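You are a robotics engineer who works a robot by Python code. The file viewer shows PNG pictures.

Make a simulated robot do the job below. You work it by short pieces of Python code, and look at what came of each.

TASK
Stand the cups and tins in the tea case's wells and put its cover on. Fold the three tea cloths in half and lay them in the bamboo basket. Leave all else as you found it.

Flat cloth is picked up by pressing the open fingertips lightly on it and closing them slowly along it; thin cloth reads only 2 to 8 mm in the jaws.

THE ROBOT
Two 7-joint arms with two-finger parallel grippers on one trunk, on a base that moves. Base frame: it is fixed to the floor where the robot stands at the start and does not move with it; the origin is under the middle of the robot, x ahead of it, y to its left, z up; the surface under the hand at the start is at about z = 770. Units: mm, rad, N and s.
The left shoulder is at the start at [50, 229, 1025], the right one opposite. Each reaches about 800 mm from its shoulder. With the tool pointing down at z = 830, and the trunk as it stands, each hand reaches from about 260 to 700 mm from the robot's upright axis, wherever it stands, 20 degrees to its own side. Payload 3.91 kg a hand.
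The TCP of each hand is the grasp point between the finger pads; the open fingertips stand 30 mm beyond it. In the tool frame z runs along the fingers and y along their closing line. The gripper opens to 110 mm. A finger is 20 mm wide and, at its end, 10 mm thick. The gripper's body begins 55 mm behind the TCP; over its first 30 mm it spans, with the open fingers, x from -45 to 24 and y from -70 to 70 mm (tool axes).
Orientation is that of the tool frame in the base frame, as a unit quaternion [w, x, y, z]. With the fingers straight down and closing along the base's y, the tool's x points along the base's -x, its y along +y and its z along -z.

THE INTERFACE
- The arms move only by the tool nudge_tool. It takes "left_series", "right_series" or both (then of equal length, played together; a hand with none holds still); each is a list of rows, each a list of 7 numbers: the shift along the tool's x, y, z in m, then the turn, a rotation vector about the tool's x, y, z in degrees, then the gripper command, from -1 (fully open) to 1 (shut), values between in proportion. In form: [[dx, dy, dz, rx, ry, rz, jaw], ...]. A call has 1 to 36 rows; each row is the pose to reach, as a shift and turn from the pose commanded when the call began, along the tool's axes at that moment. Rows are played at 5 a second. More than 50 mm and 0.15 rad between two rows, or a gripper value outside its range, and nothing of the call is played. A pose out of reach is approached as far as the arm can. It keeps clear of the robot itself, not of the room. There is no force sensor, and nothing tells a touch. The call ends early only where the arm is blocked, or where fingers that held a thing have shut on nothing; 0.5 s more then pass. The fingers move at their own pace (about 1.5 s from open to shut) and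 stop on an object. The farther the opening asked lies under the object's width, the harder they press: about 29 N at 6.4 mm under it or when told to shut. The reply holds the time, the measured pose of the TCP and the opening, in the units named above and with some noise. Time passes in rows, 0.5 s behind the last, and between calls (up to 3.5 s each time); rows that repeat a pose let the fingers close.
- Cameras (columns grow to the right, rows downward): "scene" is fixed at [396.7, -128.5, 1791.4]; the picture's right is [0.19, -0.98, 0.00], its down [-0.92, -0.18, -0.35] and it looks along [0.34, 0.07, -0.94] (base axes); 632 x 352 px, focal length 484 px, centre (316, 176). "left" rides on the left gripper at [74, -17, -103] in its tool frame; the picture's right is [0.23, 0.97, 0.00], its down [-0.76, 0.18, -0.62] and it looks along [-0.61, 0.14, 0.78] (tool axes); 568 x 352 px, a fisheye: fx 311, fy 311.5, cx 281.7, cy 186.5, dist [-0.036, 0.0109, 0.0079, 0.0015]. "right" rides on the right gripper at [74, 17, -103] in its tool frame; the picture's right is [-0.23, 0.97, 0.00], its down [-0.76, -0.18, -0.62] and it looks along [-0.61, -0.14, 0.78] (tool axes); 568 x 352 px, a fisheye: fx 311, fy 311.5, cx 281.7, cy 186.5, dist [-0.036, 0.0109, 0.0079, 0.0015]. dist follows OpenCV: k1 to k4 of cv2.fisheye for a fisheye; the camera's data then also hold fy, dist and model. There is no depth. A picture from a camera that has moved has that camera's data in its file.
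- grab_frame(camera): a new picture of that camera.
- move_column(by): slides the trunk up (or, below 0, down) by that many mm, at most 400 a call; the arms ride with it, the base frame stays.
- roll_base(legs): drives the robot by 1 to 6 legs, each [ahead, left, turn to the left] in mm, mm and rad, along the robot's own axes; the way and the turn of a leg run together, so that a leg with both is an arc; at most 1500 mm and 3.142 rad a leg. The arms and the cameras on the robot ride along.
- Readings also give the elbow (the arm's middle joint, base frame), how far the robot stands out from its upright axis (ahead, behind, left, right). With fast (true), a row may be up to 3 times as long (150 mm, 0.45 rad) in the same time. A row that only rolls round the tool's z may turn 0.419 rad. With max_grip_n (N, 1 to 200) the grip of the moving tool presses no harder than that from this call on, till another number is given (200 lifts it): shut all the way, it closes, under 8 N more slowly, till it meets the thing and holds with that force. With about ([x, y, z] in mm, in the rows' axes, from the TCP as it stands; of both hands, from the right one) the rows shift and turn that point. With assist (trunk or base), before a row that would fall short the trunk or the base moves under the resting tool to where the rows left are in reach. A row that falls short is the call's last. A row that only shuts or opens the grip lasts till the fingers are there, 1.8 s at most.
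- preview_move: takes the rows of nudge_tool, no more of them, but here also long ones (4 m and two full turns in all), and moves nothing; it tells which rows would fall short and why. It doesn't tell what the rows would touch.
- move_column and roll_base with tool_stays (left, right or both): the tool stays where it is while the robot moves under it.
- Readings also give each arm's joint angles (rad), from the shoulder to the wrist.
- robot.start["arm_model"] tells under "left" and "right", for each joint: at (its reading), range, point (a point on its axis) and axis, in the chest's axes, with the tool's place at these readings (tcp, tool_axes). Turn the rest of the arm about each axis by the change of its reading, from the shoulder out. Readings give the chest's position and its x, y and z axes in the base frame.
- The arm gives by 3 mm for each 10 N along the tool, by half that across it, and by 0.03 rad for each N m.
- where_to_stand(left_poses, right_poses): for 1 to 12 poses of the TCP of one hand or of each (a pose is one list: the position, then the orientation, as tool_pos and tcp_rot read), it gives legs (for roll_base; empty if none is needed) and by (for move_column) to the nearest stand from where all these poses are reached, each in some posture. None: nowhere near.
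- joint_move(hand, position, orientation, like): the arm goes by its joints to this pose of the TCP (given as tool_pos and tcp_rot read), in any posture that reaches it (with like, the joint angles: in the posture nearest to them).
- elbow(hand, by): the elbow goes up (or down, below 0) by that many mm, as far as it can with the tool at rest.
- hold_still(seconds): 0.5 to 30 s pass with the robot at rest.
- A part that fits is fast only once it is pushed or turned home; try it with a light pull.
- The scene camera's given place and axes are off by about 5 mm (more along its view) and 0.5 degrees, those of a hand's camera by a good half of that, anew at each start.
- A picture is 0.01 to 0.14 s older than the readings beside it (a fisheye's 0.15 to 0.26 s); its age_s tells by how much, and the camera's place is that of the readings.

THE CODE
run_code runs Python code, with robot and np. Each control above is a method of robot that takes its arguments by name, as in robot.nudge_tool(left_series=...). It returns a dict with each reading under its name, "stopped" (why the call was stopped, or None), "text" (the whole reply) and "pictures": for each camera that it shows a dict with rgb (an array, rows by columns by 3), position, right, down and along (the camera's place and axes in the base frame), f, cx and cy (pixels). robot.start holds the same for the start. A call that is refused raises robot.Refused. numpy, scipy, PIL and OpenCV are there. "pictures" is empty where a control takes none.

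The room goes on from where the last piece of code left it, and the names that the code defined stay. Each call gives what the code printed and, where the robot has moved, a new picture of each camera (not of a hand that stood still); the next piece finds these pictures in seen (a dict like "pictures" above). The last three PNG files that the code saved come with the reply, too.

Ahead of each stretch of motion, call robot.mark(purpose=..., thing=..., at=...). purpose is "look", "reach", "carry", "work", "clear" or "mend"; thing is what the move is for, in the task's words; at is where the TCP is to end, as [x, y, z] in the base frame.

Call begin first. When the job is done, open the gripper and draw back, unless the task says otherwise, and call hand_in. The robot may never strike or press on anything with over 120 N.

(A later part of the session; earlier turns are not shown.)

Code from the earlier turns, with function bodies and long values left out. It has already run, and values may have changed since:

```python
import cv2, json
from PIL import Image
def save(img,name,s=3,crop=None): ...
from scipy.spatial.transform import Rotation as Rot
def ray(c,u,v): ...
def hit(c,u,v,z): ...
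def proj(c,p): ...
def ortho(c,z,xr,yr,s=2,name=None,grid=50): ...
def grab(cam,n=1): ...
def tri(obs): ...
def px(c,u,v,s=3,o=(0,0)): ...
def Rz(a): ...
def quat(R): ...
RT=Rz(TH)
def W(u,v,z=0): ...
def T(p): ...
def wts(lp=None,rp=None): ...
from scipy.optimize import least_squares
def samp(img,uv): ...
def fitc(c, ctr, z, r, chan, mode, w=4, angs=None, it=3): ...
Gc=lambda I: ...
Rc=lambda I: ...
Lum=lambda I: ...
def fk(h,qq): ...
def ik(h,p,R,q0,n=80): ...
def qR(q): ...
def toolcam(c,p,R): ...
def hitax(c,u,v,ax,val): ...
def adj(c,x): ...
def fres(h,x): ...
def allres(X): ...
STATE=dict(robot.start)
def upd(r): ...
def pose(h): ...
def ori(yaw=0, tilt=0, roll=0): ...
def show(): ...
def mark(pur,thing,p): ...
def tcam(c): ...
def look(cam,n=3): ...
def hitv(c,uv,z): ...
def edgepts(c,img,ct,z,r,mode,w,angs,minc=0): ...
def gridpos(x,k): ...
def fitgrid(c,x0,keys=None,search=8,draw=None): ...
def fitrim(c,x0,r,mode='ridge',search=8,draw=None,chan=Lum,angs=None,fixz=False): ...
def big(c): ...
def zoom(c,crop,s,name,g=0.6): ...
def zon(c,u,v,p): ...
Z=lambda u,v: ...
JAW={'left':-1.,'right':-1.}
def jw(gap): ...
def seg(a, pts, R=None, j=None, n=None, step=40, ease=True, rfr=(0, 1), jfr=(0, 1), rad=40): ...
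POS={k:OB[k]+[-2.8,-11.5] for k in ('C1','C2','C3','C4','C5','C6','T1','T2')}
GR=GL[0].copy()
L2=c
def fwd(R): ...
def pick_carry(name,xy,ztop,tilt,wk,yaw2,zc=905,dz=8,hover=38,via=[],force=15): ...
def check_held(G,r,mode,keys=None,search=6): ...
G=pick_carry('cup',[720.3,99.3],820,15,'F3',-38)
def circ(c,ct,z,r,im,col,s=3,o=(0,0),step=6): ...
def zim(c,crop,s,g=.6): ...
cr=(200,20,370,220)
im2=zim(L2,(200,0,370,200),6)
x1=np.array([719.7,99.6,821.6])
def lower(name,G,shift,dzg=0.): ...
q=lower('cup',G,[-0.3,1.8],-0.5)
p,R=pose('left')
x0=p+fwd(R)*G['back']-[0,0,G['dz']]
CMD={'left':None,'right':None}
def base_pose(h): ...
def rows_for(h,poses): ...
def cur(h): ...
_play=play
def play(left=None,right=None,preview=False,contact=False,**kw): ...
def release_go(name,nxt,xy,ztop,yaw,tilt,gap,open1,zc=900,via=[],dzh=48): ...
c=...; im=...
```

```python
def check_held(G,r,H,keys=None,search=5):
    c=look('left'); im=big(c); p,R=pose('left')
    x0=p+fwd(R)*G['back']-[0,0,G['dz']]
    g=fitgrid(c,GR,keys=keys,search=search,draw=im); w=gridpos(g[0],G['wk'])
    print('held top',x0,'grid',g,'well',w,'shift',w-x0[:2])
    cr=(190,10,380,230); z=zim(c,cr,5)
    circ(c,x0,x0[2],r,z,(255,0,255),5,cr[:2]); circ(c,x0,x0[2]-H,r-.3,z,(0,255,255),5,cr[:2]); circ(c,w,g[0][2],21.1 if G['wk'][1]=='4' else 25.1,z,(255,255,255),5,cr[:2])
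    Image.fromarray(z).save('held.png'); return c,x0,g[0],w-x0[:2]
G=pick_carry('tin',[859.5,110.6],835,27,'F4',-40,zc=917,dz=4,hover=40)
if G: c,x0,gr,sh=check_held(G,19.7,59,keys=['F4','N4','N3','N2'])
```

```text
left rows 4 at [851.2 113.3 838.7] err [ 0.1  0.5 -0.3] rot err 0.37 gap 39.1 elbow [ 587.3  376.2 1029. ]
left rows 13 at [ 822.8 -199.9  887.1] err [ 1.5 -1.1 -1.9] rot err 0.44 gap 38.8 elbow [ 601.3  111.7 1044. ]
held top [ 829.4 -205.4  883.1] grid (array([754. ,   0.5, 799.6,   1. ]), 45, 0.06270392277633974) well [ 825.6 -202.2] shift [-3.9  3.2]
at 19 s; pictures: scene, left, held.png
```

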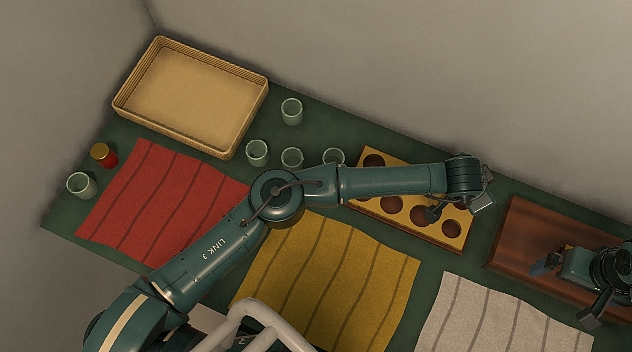

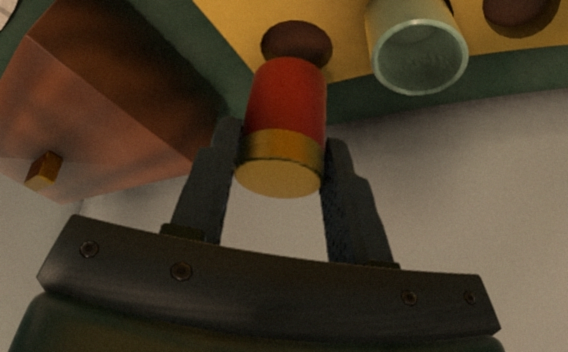

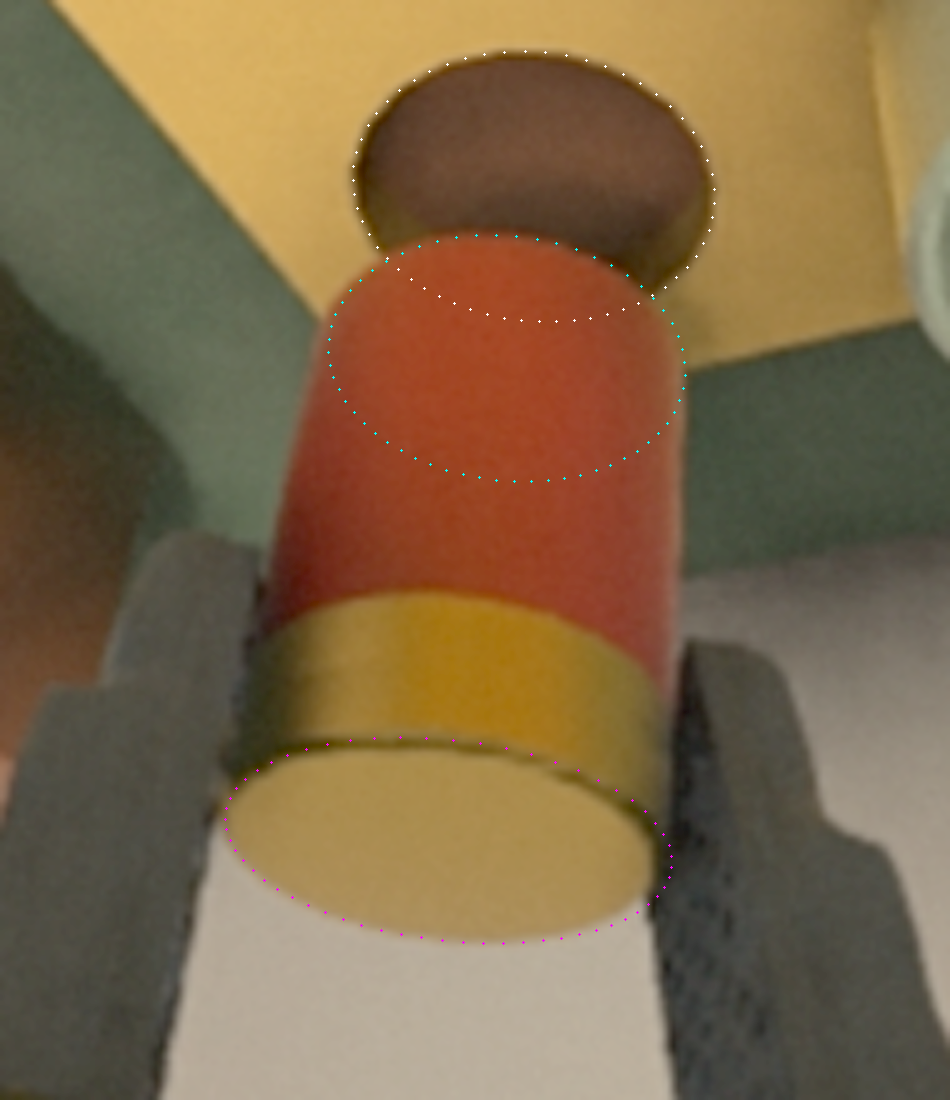

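```python
print(c['tp'],pose('left')[0])
g=fitgrid(c,GR,keys=['F4','F2'],search=5); print(g,gridpos(g[0],'F4'),gridpos(g[0],'F3'))
print(fitrim(c,[826.5,-135.3,832.5],22.5))
for z in (797.5,798.5,799.5): print(z,fitc(c,[826,-202.5],z,21.1,Lum,'up',w=2,angs=np.arange(30,260,5)))
```

```text
[ 821.6 -200.   887.5] [ 822.8 -199.9  887.1]
(array([758.2,   1. , 797.7,   0.1]), 82, 0.09164376943114938) [ 826.6 -202.9] [ 826.5 -134.9]
(array([ 826.3, -135.2,  832.6]), 71, 0.20991155034323583)
797.5 (array([ 827. , -203.1]), np.float64(21.357201559324224), np.float64(0.091999621107961))
798.5 (array([ 826.3, -202.7]), np.float64(21.209839611739998), np.float64(0.09694911784293225))
799.5 (array([ 825.6, -202.3]), np.float64(21.069153675217596), np.float64(0.0976969046155709))
at 19 s; pictures: none, as the robot has not moved
```

```python
def sync(c,h='left'):
    p,R=pose(h); pm=(p+3*c['tp'])/4; Rm=Rot.from_matrix([R,c['tR']]).mean([1,3]).as_matrix()
    STATE[h+'_tool_pos']=RT@pm; STATE[h+'_tcp_rot']=quat(RT@Rm)
def lower(name,G,wxy,zins,c):
    sync(c); a=cur('left'); q=np.r_[wxy,G['g'][2]+11.8+(zins-799)]-fwd(G['R'])*G['back']
    s=[(q+[0,0,26],G['R'],1.),(q+[0,0,14],G['R'],1.),(q+[0,0,6],G['R'],1.),(q,G['R'],1.)]
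    mark('carry',name,q); play(s,contact=True); return q
q=lower('tin',G,[826.6,-202.8],798,c)
```

```text
left rows 4 at [ 820.6 -197.4  850.6] err [ 0.6 -0.2  1.1] rot err 0.20 gap 39.1 elbow [ 603.8  117.5 1025.2]
at 20 s; pictures: scene, left
```

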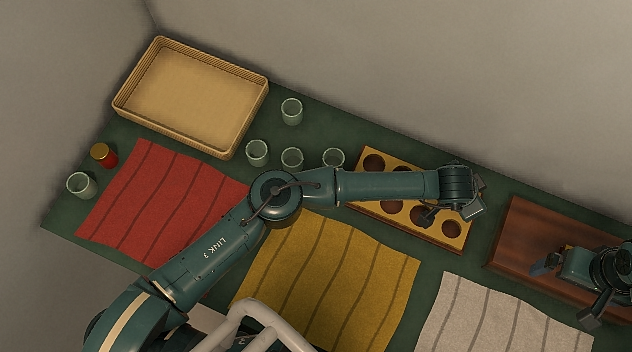

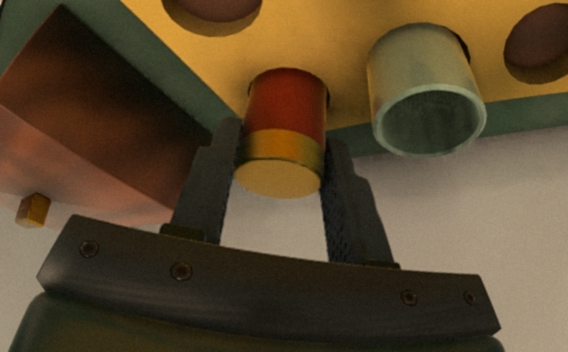

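```python
if release_go('tin','tin',POS['T2'],835,68,20,60,54,zc=905):
    c=look('left'); im=big(c); print(fitrim(c,[*POS['T2'],835],19.7,'down',draw=im),POS['T2']); print(fitrim(c,[*POS['C6'],820],22.5,draw=im),POS['C6']); Image.fromarray(im).save('a.png'); L4=c; show()
```

```text
left rows 3 at [ 820.3 -197.2  892.2] err [0.3 0.1 0.7] rot err 0.20 gap 54.0 elbow [ 603.2  117.2 1047. ]
left rows 26 at [596.7 544.  883.5] err [2.6 1.1 0.5] rot err 0.30 gap 60.0 elbow [ 279.8  537.3 1011.9]
(array([596. , 550.4, 831.4]), 69, 0.12786961652036588) [596.6 549.3]
(array([518.1, 559.6, 817.3]), 72, 0.15145362691617237) [517.9 558.8]
left [596.7 544.  883.5] yaw 67.8 z [0.133, 0.318, -0.939] gap 60.0 elbow [ 279.8  537.3 1011.9] q [1.84, 1.75, -1.68, 2.0, -1.9, 1.68, -1.76]
right [ 697.9 -390.2  970.3] yaw 0.3 z [0.008, 0.001, -1.0] gap 109.8 elbow [ 410.  -480.9 1178.9] q [-0.46, 2.17, 0.49, 1.68, 2.09, -1.47, 0.36]
base [260.   -1.5] -0.2 chest z 1023.8 t 26.6
at 27 s; pictures: scene, left, a.png
```

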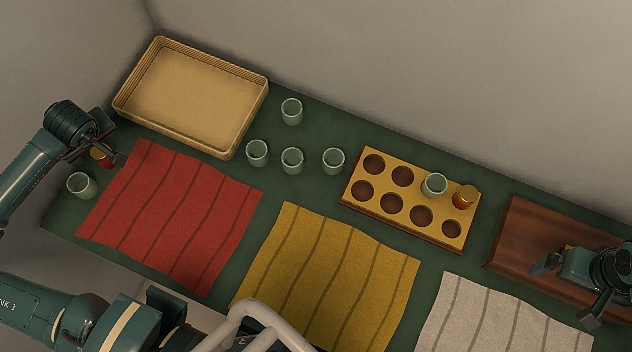

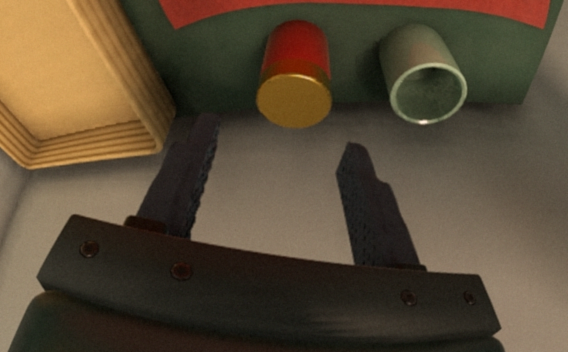

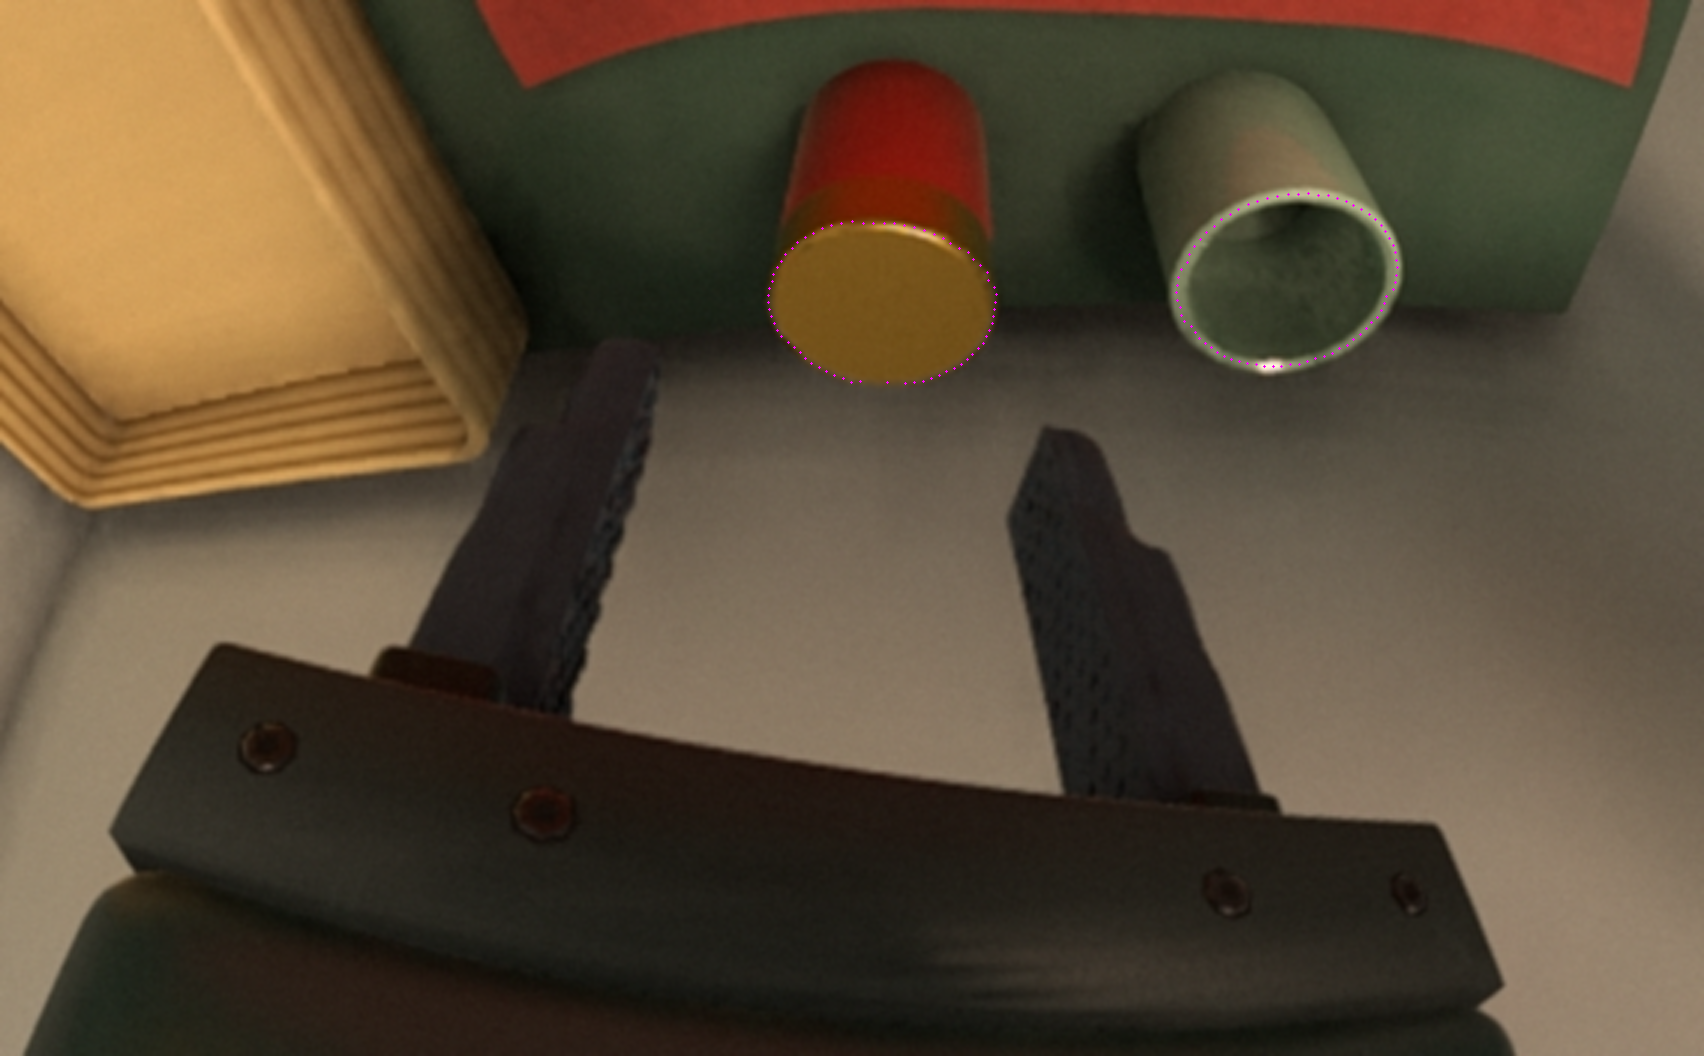

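```python
print('table edge',hit(*px(c,1567,310),773),hit(*px(c,700,345),773)); sync(c)
G=pick_carry('tin',[596,550.2],831.7,20,'N4',-42,zc=917,dz=4,hover=45)
if G:
    G['g'][2]+=835-831.7
    c,x0,gr,sh=check_held(G,19.7,59,keys=['N4','N3','N2','F2'])
```

```text
table edge [409.9 601.8 773. ] [659.3 611.1 773. ]
left rows 4 at [592.7 543.6 835.4] err [-1.  -0.9 -0.3] rot err 0.18 gap 39.1 elbow [ 271.9  536.4 1012.1]
left rows 27 at [ 756.4 -200.7  888.4] err [ 1.2 -0.3 -2.3] rot err 0.21 gap 39.1 elbow [ 604.6  124.6 1057.1]
held top [ 761.1 -204.8  884.4] grid (array([758.2,   0. , 795.9,   0.1]), 188, 0.1154564419290125) well [ 758.3 -204. ] shift [-2.7  0.8]
at 35 s; pictures: scene, left, held.png
```

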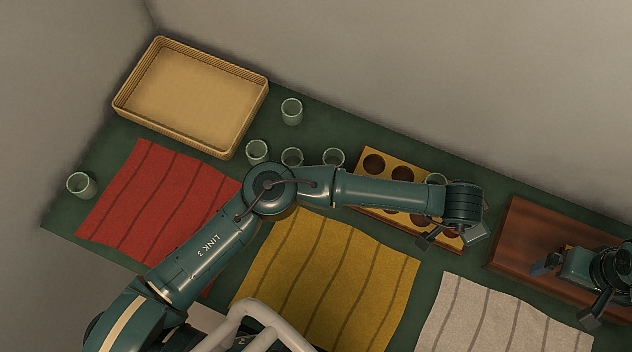

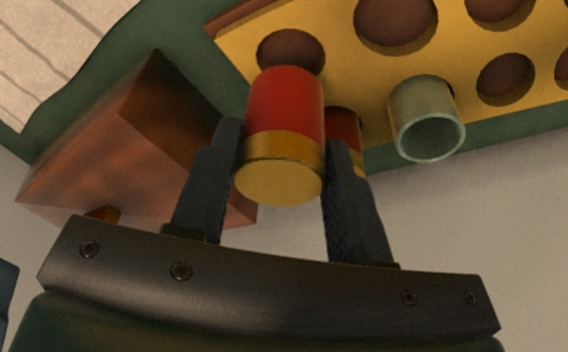

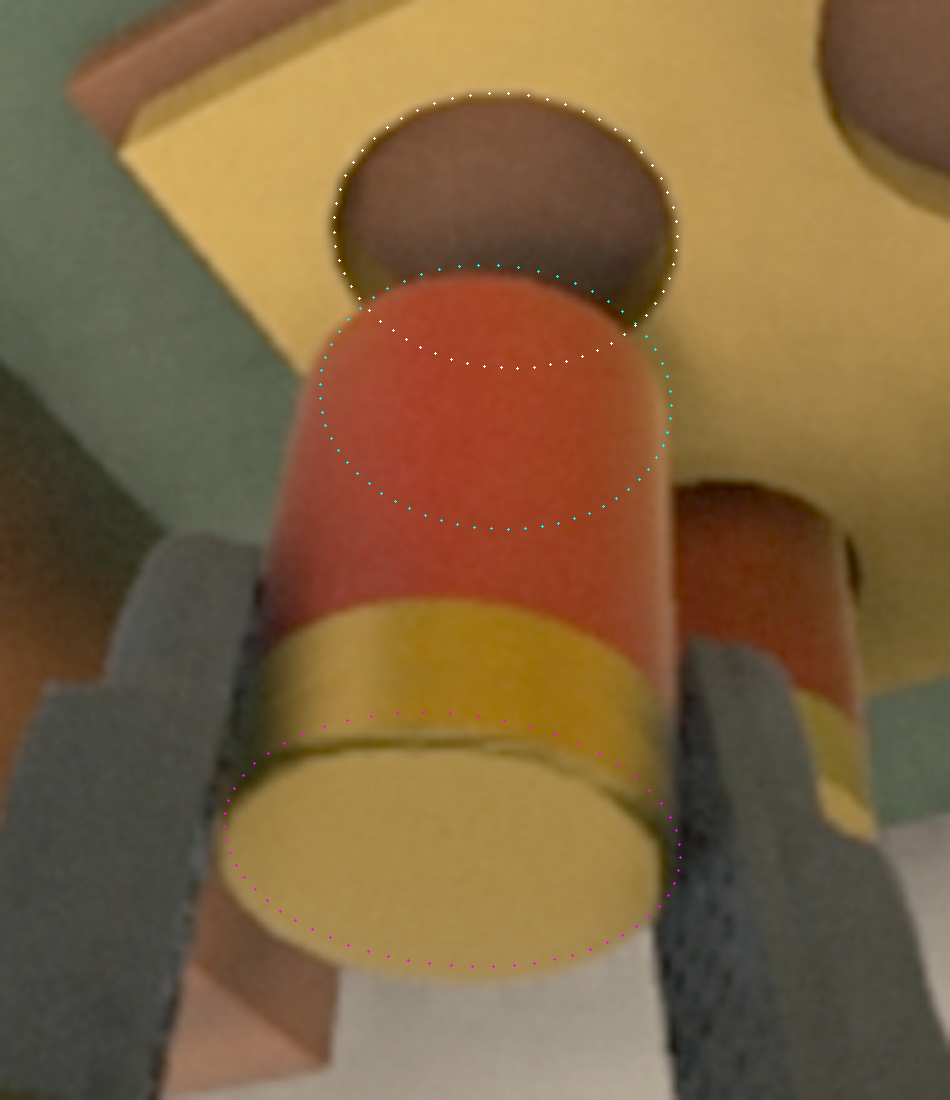

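```python
G['back']+=1.1
q=lower('tin',G,[758.4,-203.8],796.6,c)
```

```text
left rows 4 at [ 753.3 -198.3  848.6] err [0.4 0.6 0.5] rot err 0.37 gap 39.1 elbow [ 608.4  129.6 1037. ]
at 36 s; pictures: scene, left
```

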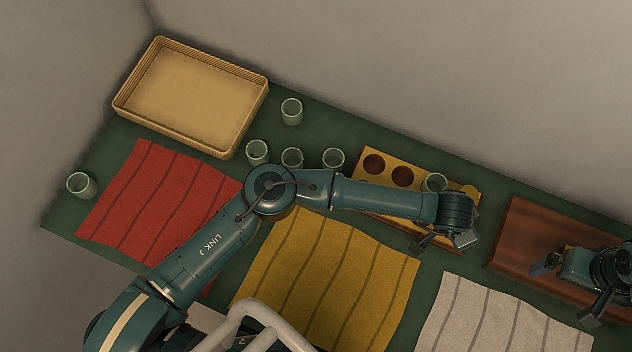

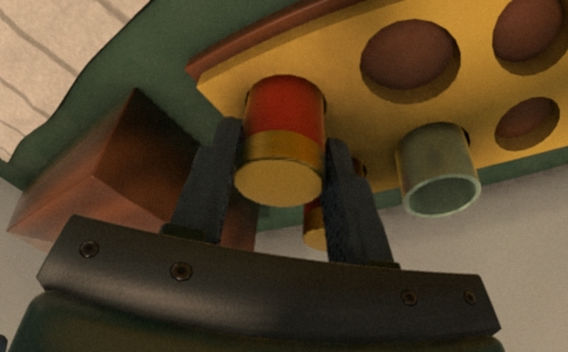

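```python
def fetch_cup(k,wk,yaw2,tilt,keys,zc=905,hover=40,via=[]):
    c=look('left'); sync(c); x,n,e=fitrim(c,[*POS[k],820],22.5); print(k,x,n,e,POS[k])
    if n<50 or e>.3 or np.linalg.norm(x[:2]-POS[k])>6 or abs(x[2]-820)>5: print('doubtful fit'); return None
    # the ridge fit reads about 1 mm too near along the ray
    d=x-c['position']; x=x+d/np.linalg.norm(d)*1.0
    G=pick_carry('cup',x[:2],x[2],tilt,wk,yaw2,zc=zc,hover=hover,via=via)
    if not G: return None
    G['back']=float((x[:2]-G['g'][:2])@fwd(c['tR'])[:2]); G['dz']=G['g'][2]-x[2]; G['g'][2]+=820.3-x[2]
    return (G,)+check_held(G,23.7,45,keys=keys)
POS['C4']=np.array([794.6,85.2]);POS['C3']=np.array([758.5,167.5]);POS['C1']=np.array([868.9,221.3]);POS['C6']=np.array([518.1,559.6])
if release_go('tin','cup',POS['C4'],820,-15,15,66,54,zc=900):
    out=fetch_cup('C4','F2',-36,15,['F2','F1','N3','N2'])
    if out: G,c,x0,gr,sh=out
```

```text
left rows 3 at [ 753.2 -198.2  890.5] err [0.2 0.7 0.4] rot err 0.38 gap 54.0 elbow [ 606.4  129.3 1058.9]
left rows 11 at [791.5  87.6 868.4] err [1.8 1.1 0.4] rot err 0.12 gap 65.4 elbow [ 593.8  360.5 1054. ]
C4 [793.9  86.7 817.2] 71 0.1347233646927144 [794.6  85.2]
left rows 4 at [790.4  87.4 824. ] err [ 0.8 -0.5 -0.4] rot err 0.08 gap 47.1 elbow [ 595.   360.8 1032.9]
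left rows 8 at [822.6 -65.9 874.2] err [-0.8 -0.5 -0.2] rot err 0.29 gap 47.1 elbow [ 623.1  217.2 1050.8]
held top [826.  -68.3 866.6] grid (array([758.3,   0.6, 798.5,   0.2]), 204, 0.132354001333729) well [826.5 -67.2] shift [0.5 1.1]
at 44 s; pictures: scene, left, held.png
```

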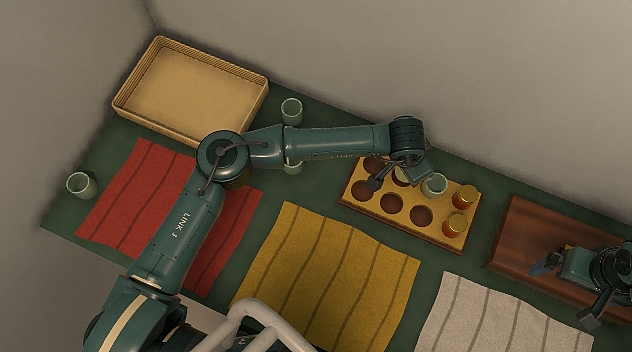

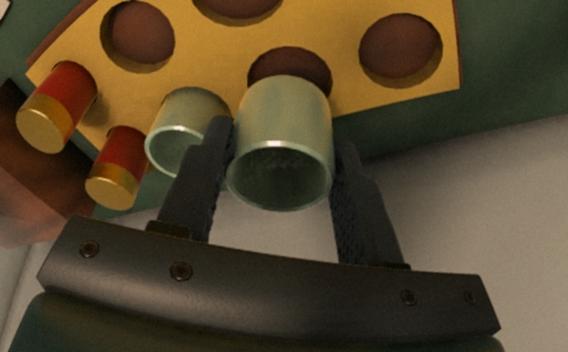

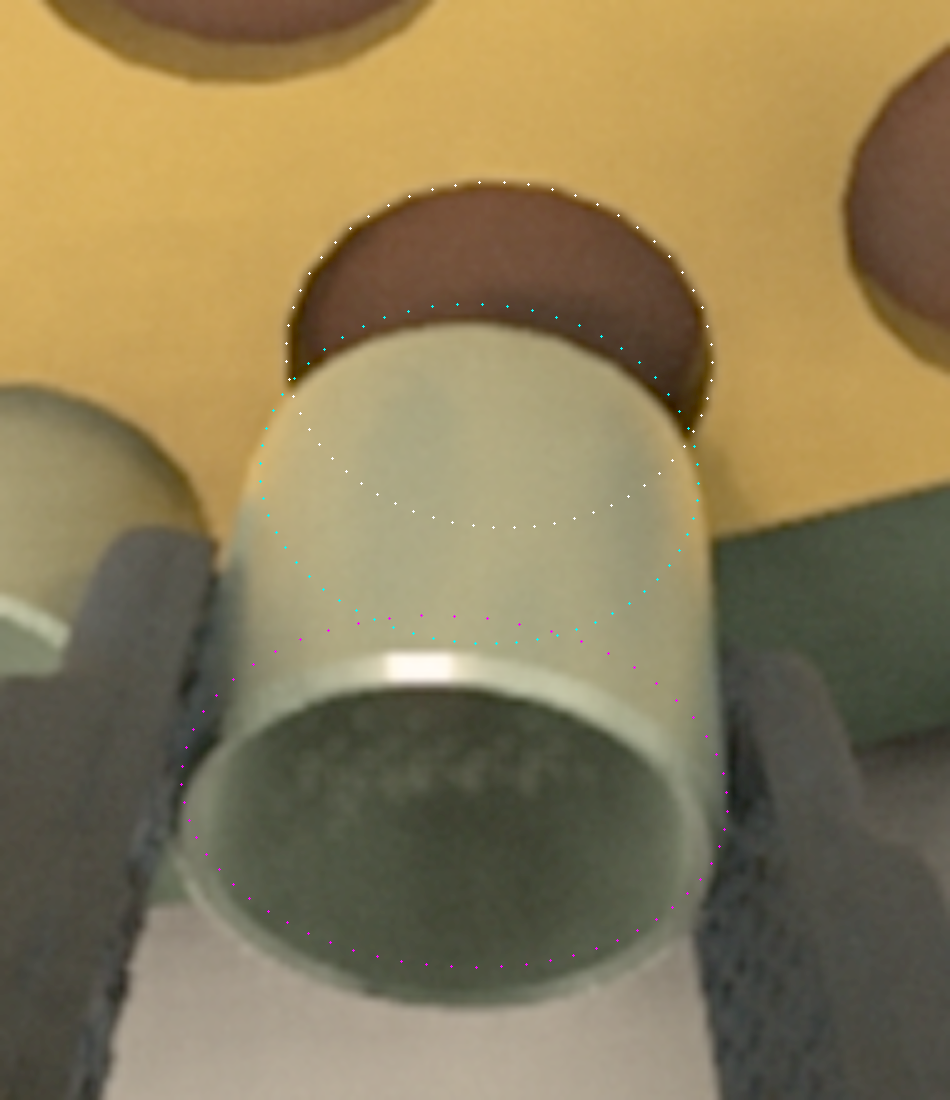

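```python
def outline(c,back,dz,r=23.7,rb=23.4,H=45,lat=0):
    R=c['tR']; x=c['tp']+fwd(R)*back+R[:,1]*lat-[0,0,dz]; a=np.radians(np.arange(0,360,1))
    f=lambda z,r:proj(c,np.c_[x[0]+r*np.cos(a),x[1]+r*np.sin(a),np.full(len(a),z)])[:,1]
    return np.array([f(x[2],r).min(),f(x[2],r).max(),f(x[2]-H,rb).min()])
ref=outline(c,5.1,8); print(ref, 'cup 1 seen 133.2 203.7 70.4')
bias=np.array([133.2,203.7,70.4])-ref
def solve_held(c,obs):
    s=least_squares(lambda x:outline(c,*x)+bias-obs,[5,8]); return s.x,s.fun
print(solve_held(c,[139.8,211.2,74.2]),G['back'],G['dz'],G['g'])
```

```text
[132.4 202.7  70.3] cup 1 seen 133.2 203.7 70.4
(array([4. , 3.1]), array([ 0.5, -0.3, -0.3])) 4.225120567547707 7.553583214492278 [790.4  87.4 827.9]
at 44 s; pictures: none, as the robot has not moved
```

```python
G['back']=4.1; G['g'][2]=823.9
q=lower('cup',G,gridpos(gr,'F2'),gr[2],c)
```

```text
left rows 4 at [824.1 -64.4 835.9] err [0.9 0.4 0.7] rot err 0.25 gap 47.1 elbow [ 624.7  218.7 1031.1]
at 45 s; pictures: scene, left
```

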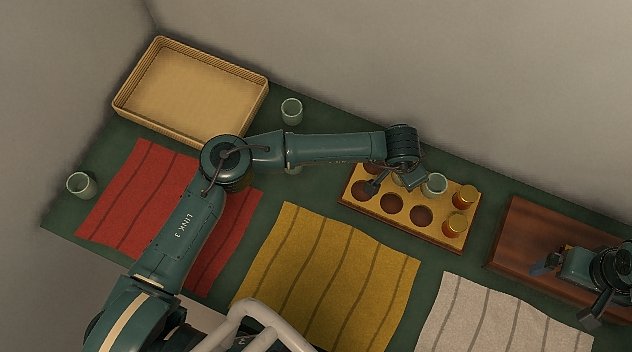

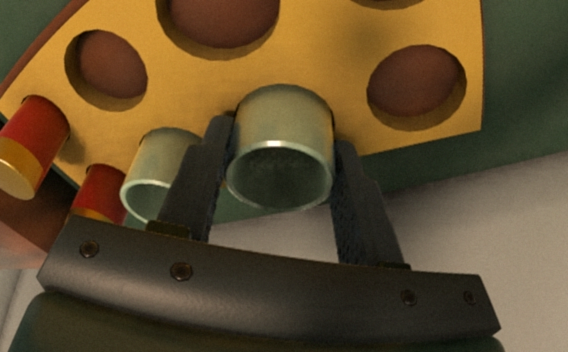

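```python
def fetch_cup(k,wk,yaw2,tilt,keys,zc=907,hover=42,via=[],z=820.3):
    c=look('left'); sync(c); x,n,e=fitrim(c,[*POS[k],z],22.5,fixz=True); print(k,x,n,e,POS[k],'free',fitrim(c,x,22.5,search=2)[0])
    if n<50 or e>.5 or np.linalg.norm(x[:2]-POS[k])>6: print('doubtful fit'); return None
    G=pick_carry('cup',x[:2],x[2],tilt,wk,yaw2,zc=zc,hover=hover,via=via,dz=7)
    if not G: return None
    G['back']=float((x[:2]-G['g'][:2])@fwd(c['tR'])[:2]); G['dz']=G['g'][2]-x[2]; G['g'][2]+=820.3-x[2]; print('back,dz',G['back'],G['dz'])
    return (G,)+check_held(G,23.7,45,keys=keys)
if release_go('cup','cup',POS['C1'],820,-8,15,66,58,zc=895):
    out=fetch_cup('C1','F1',-32,15,['F1','N1','N2','N3'])
    if out: G,c,x0,gr,sh=out
```

```text
left rows 3 at [823.7 -63.9 877. ] err [ 0.5  0.9 -0.2] rot err 0.25 gap 58.1 elbow [ 623.7  218.5 1052.1]
left rows 11 at [865.5 222.7 867.5] err [ 1.6  0.7 -0.5] rot err 0.11 gap 65.7 elbow [ 571.1  401.3 1049.1]
C1 [868.9 221.7 820.3] 72 0.4733473740106575 [868.9 221.3] free [866.7 222.  823.2]
left rows 4 at [863.6 221.9 827.4] err [-0.4 -0.5  0.1] rot err 0.23 gap 47.1 elbow [ 570.7  403.2 1030.8]
left rows 10 at [822.6   2.8 878.7] err [-0.6  0.6 -0.6] rot err 0.11 gap 47.1 elbow [ 618.1  281.9 1051.8]
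back,dz 5.233936703494417 7.099735467728124
held top [827.1   0.1 871.6] grid (array([758.2,   1.4, 799.6,   0.1]), 188, 0.15749413001411838) well [826.2   1.5] shift [-0.9  1.5]
at 54 s; pictures: scene, left, held.png
```

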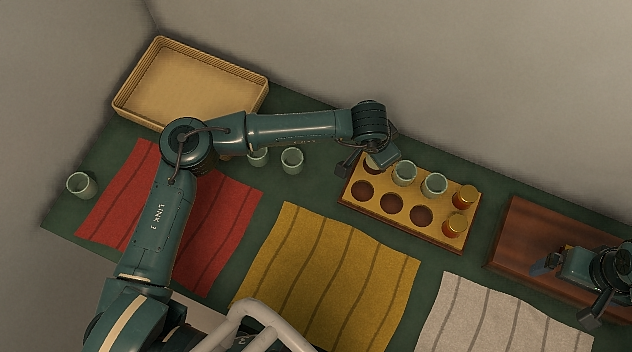

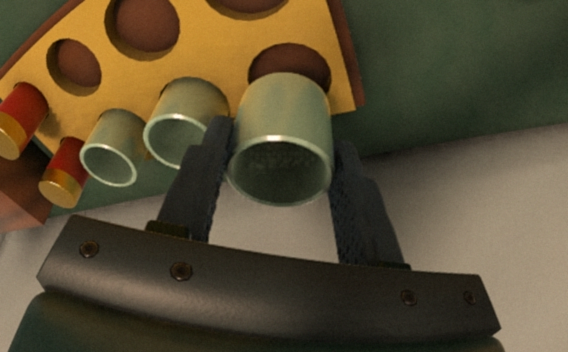

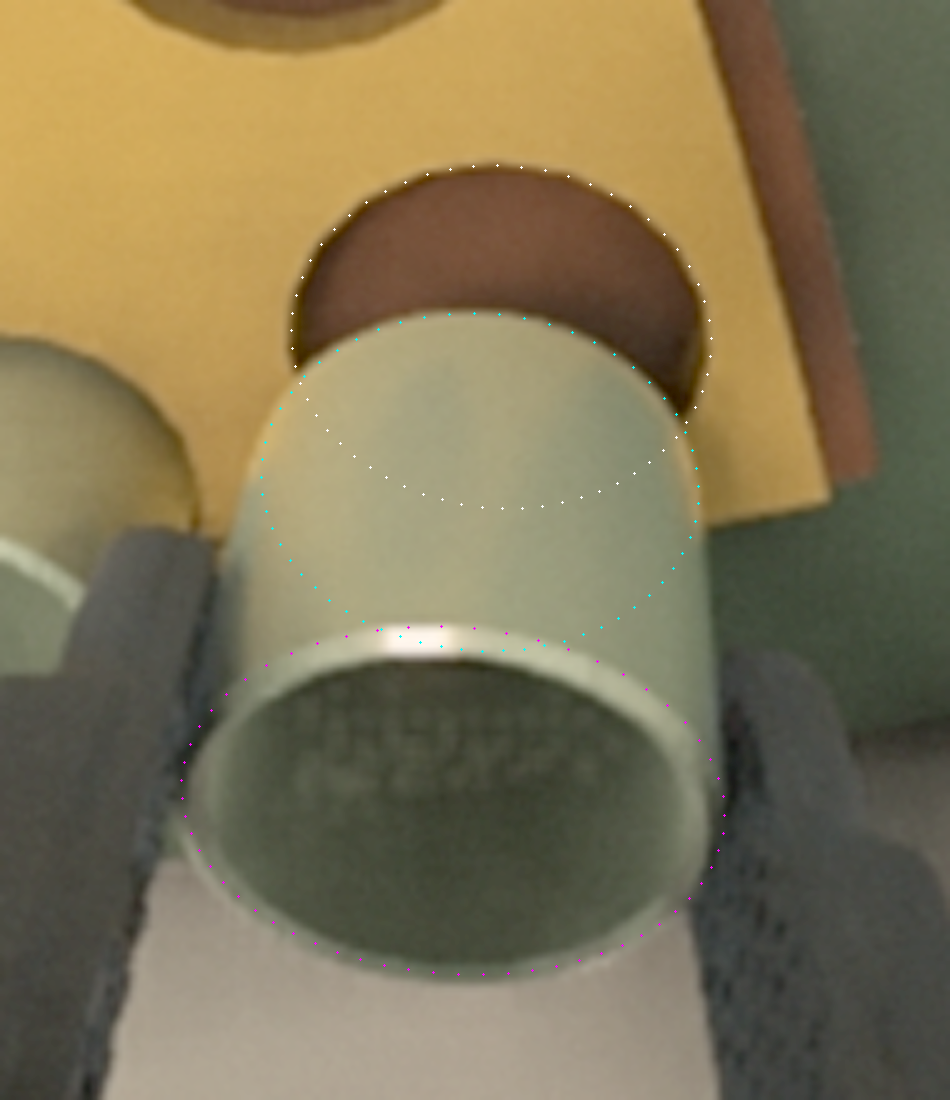

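```python
def seated(q): 
    e=pose('left')[0]-q; return abs(e[2])<3.2 and np.linalg.norm(e[:2])<2.5
G['back']-=0.4
q=lower('cup',G,gridpos(gr,'F1'),gr[2]-.3,c)
if seated(q) and release_go('cup','cup',POS['C3'],820,-15,15,64,58,zc=893):
    out=fetch_cup('C3','N3',-40,15,['N1','N2','N3'])
    if out: G,c,x0,gr,sh=out
```

```text
left rows 4 at [823.3   4.  839.5] err [ 1.2 -0.1 -0. ] rot err 0.21 gap 47.1 elbow [ 620.1  283.2 1036. ]
left rows 3 at [823.1   4.2 881.3] err [ 1.   0.1 -0.2] rot err 0.44 gap 58.1 elbow [ 618.3  282.9 1056.1]
left rows 7 at [754.9 169.5 868.2] err [1.3 0.7 0.2] rot err 0.27 gap 64.2 elbow [ 543.8  434.9 1054. ]
C3 [757.7 168.5 820.3] 72 0.38738198583942207 [758.5 167.5] free [756.5 168.8 821.9]
left rows 4 at [753.2 169.4 826.9] err [ 0.3 -0.4 -0.4] rot err 0.23 gap 47.5 elbow [ 545.8  435.4 1035.9]
left rows 13 at [ 756.1 -134.1  879. ] err [ 0.2 -0.8 -0.3] rot err 0.22 gap 47.5 elbow [ 619.2  180.5 1058. ]
back,dz 4.586825964389664 6.599832526306159
held top [ 759.6 -137.1  872.4] grid (array([758.1,   0.7, 797.3,   0.1]), 150, 0.11403460954409539) well [ 758.3 -135.3] shift [-1.4  1.7]
at 64 s; pictures: scene, left, held.png
```

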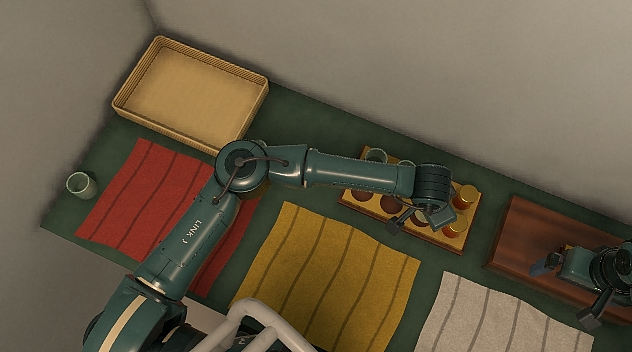

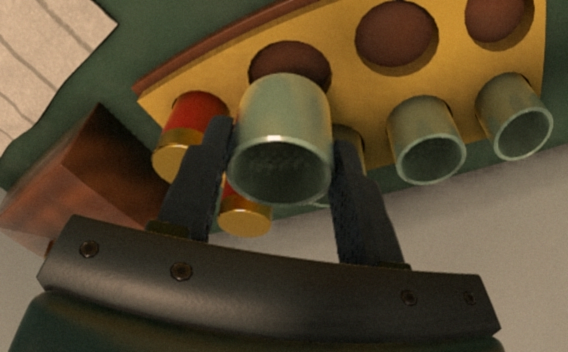

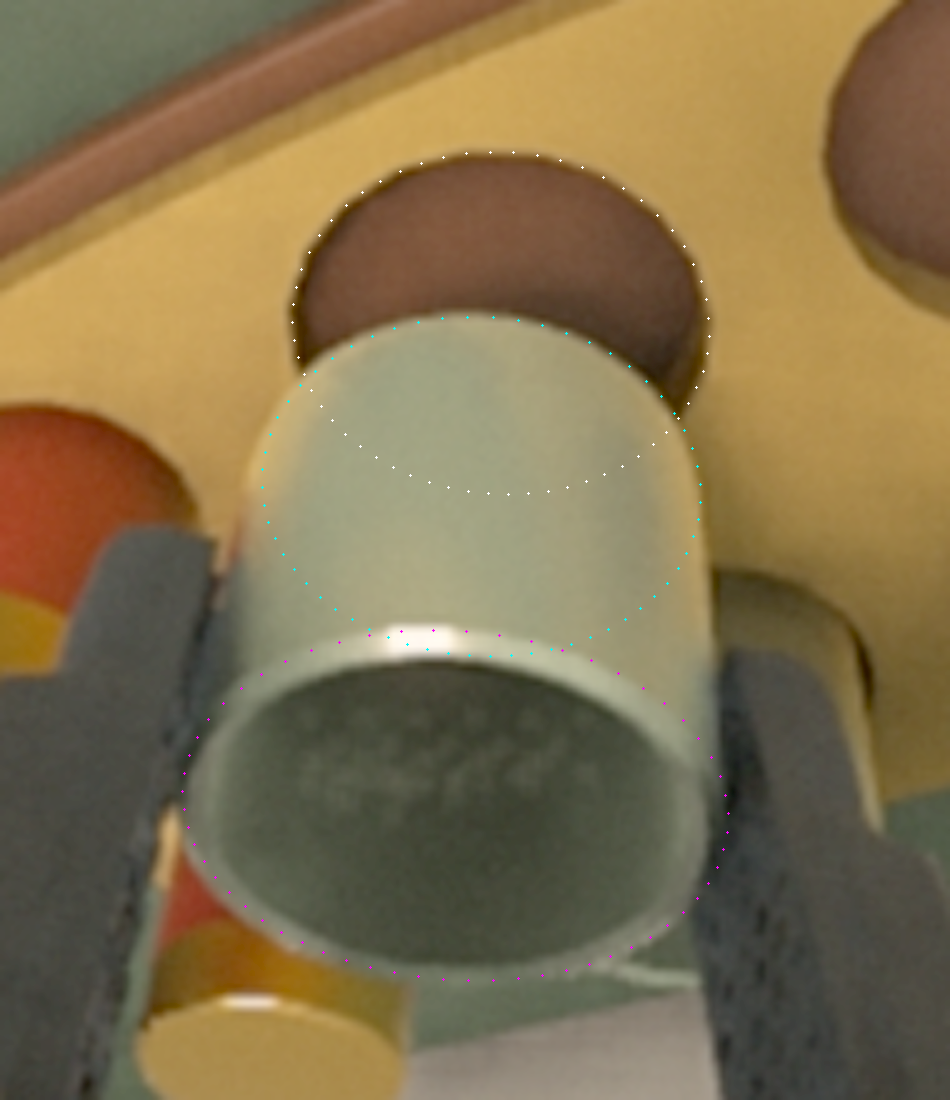

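```python
G['back']-=0.4
q=lower('cup',G,gridpos(gr,'N3')+[-.6,0],gr[2]+.2,c)
POS['C2']=np.array([742.5,247.3])
if seated(q) and release_go('cup','cup',POS['C2'],820,-15,15,64,57,zc=895):
    out=fetch_cup('C2','N2',-40,15,['N1','N2'])
    if out: G,c,x0,gr,sh=out
```

```text
left rows 4 at [ 756.1 -132.   838.7] err [1.7 0.7 1.5] rot err 0.30 gap 47.5 elbow [ 621.5  184.1 1037. ]
left rows 3 at [ 755.2 -132.1  879.4] err [0.8 0.6 0.2] rot err 0.30 gap 57.4 elbow [ 619.4  183.7 1057.8]
left rows 14 at [739.6 249.7 867.4] err [ 2.   1.  -0.6] rot err 0.32 gap 63.5 elbow [ 489.3  484.1 1048. ]
C2 [742.8 248.2 820.3] 72 0.38062017741291143 [742.5 247.3] free [740.6 248.8 823.5]
left rows 4 at [738.2 249.2 827.1] err [ 0.2 -0.2 -0.2] rot err 0.39 gap 46.7 elbow [ 489.1  485.  1032.1]
left rows 13 at [756.  -65.8 878. ] err [ 0.2 -0.4 -1.3] rot err 0.12 gap 46.7 elbow [ 621.5  250.  1059. ]
back,dz 4.745041198846141 6.799838331437741
held top [759.6 -68.8 871.2] grid (array([758.8,   0.5, 797.3,   0. ]), 106, 0.10181989341065645) well [758.9 -67.5] shift [-0.7  1.3]
at 75 s; pictures: scene, left, held.png
```

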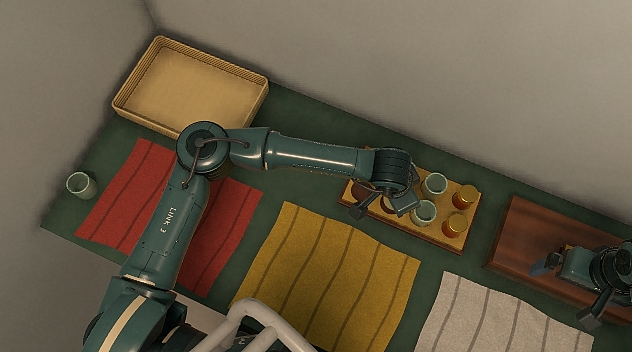

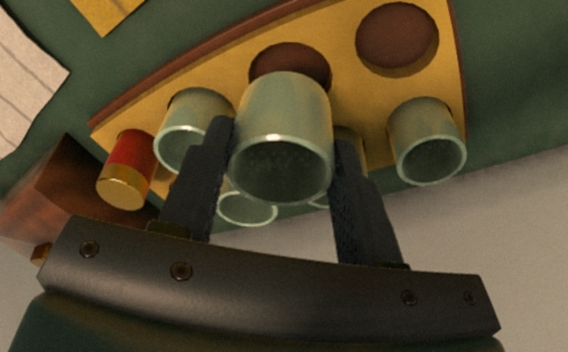

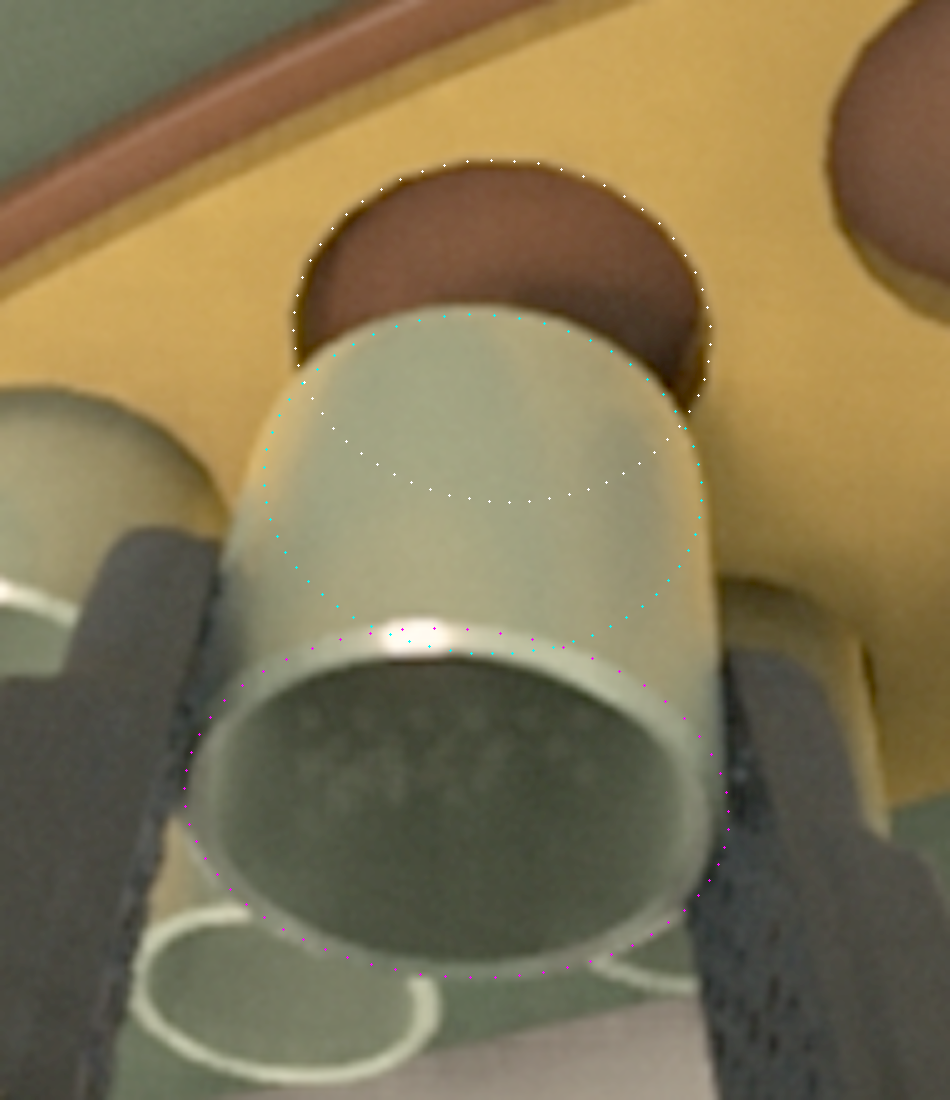

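```python
G['back']-=0.6
q=lower('cup',G,gridpos(gr,'N2')+[-1,-.3],gr[2]+.8,c)
if seated(q) and release_go('cup','cup',POS['C6'],819,75,20,66,57,zc=900):
    c=look('left'); im=big(c); print(fitrim(c,[*POS['C6'],819],22.5,draw=im),POS['C6'])
    for z in (817,819,821): print(fitrim(c,[*POS['C6'],z],22.5,fixz=True)[0],fitrim(L4,[*POS['C6'],z],22.5,fixz=True)[0])
```

```text
left rows 4 at [755.5 -64.6 839.1] err [0.8 0.6 1.1] rot err 0.09 gap 46.7 elbow [ 623.   252.2 1040.1]
left rows 3 at [755.4 -64.1 880.3] err [0.7 1.  0.3] rot err 0.45 gap 56.6 elbow [ 621.9  253.  1059.9]
left rows 23 at [519.2 554.1 868.7] err [2.9 1.2 1.7] rot err 0.26 gap 65.7 elbow [207.1 519.1 997. ]
(array([518.1, 557.9, 822. ]), 72, 0.17448257481672869) [518.1 559.6]
[518.6 561.6 817. ] [518.1 560.  817. ]
[518.7 560.2 819. ] [518.9 558.1 819. ]
[518.3 558.7 821. ] [519.5 557.1 821. ]
at 82 s; pictures: scene, left
```

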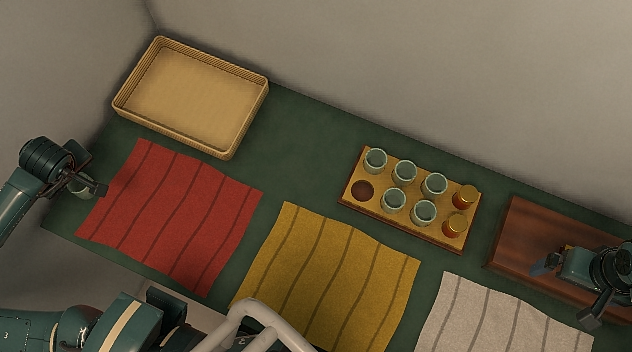

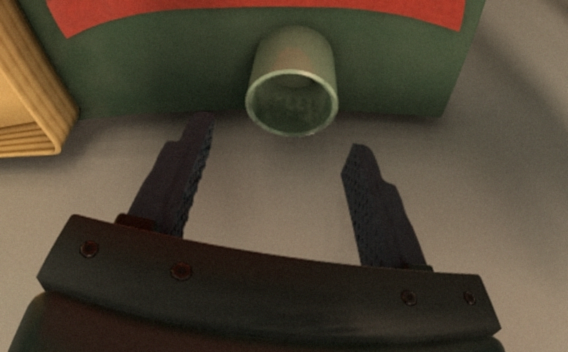

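```python
out=fetch_cup('C6','N1',-38,20,['N1'],z=819,hover=46)
if out: G,c,x0,gr,sh=out
for z in (797.5,798.5,799.5): print(z,fitc(c,[758.5,0.7],z,25.1,Lum,'up',w=2,angs=np.arange(40,250,5)))
```

```text
C6 [518.7 560.2 819. ] 67 0.23098041262531233 [518.1 559.6] free [518.1 558.1 821.8]
left rows 4 at [516.2 552.9 825.8] err [-0.7 -0.8 -0.2] rot err 0.38 gap 47.1 elbow [198.8 515.2 994.9]
left rows 27 at [752.5   3.1 882. ] err [-1.6 -0.5 -0. ] rot err 0.45 gap 47.1 elbow [ 606.5  328.4 1049. ]
back,dz 7.667350531410341 6.799800793476038
held top [758.6  -1.6 875.2] grid (array([758.2,   0.7, 798.1,   0.1]), 42, 0.09442383508013741) well [758.2   0.7] shift [-0.4  2.3]
797.5 (array([758.6,   0.4]), np.float64(25.22103545741521), np.float64(0.08763257891785337))
798.5 (array([757.9,   0.8]), np.float64(25.05126669122581), np.float64(0.09205299687543089))
799.5 (array([757.3,   1.2]), np.float64(24.87372533835673), np.float64(0.09608460864706991))
at 91 s; pictures: scene, left, held.png
```

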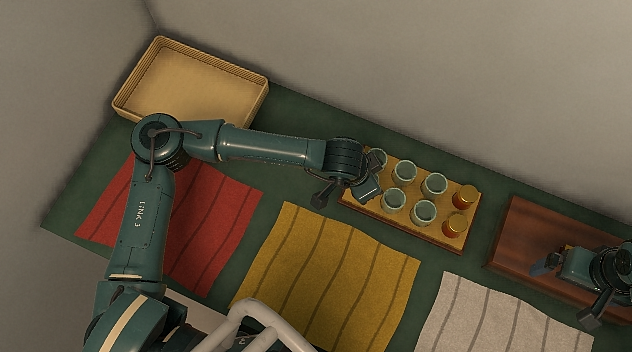

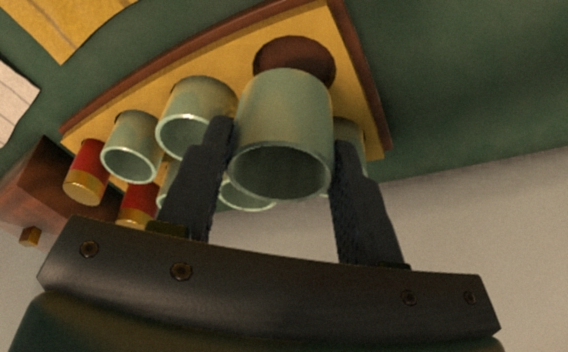

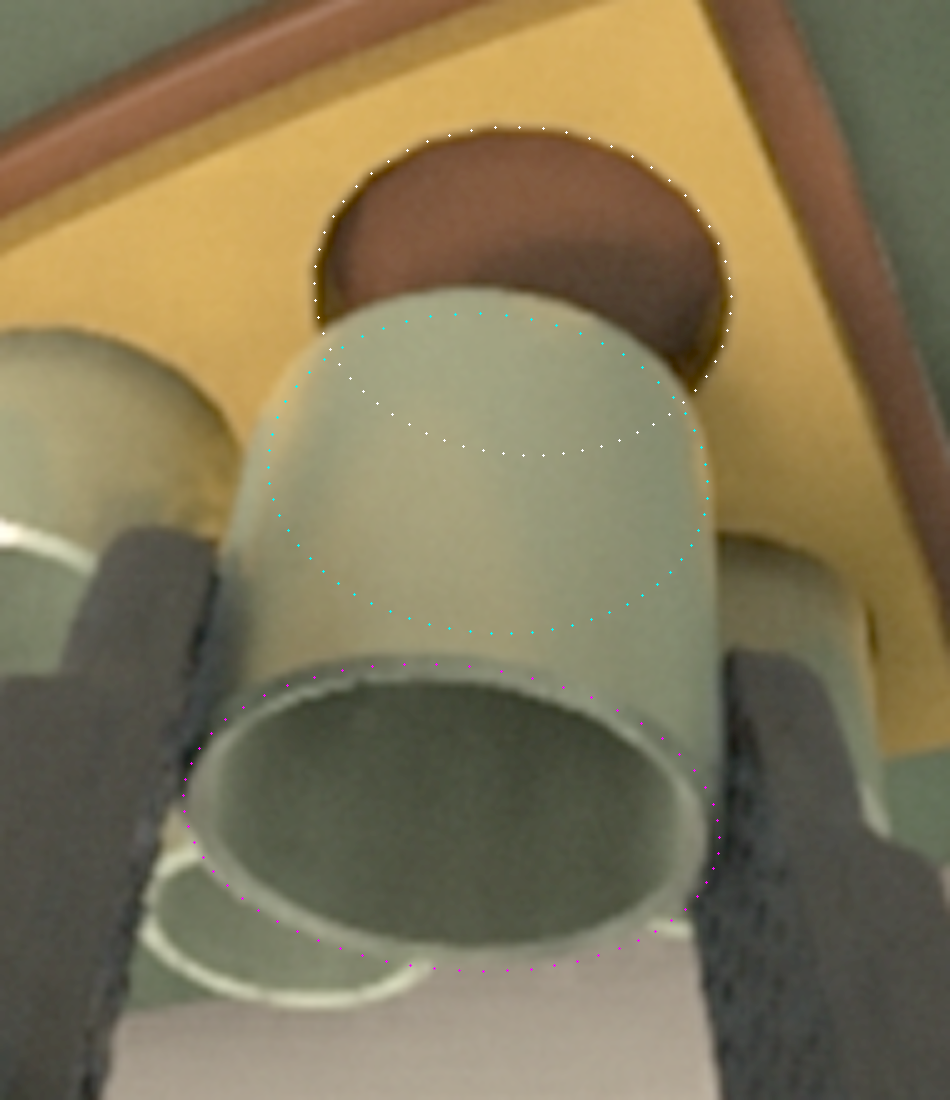

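```python
G['back']=5.9
q=lower('cup',G,np.array([758.2,0.7])+[-.8,-.2],799,c)
c=look('right',3); R2=c
print(pose('right'))
```

```text
left rows 4 at [753.3   4.2 839.4] err [0.6 0.1 0.5] rot err 0.29 gap 47.1 elbow [ 607.6  328.8 1028. ]
(array([ 698. , -390.2,  970.3]), array([[-1., -0.,  0.],
       [-0.,  1.,  0.],
       [-0.,  0., -1.]]))
at 92 s; pictures: scene, left
```

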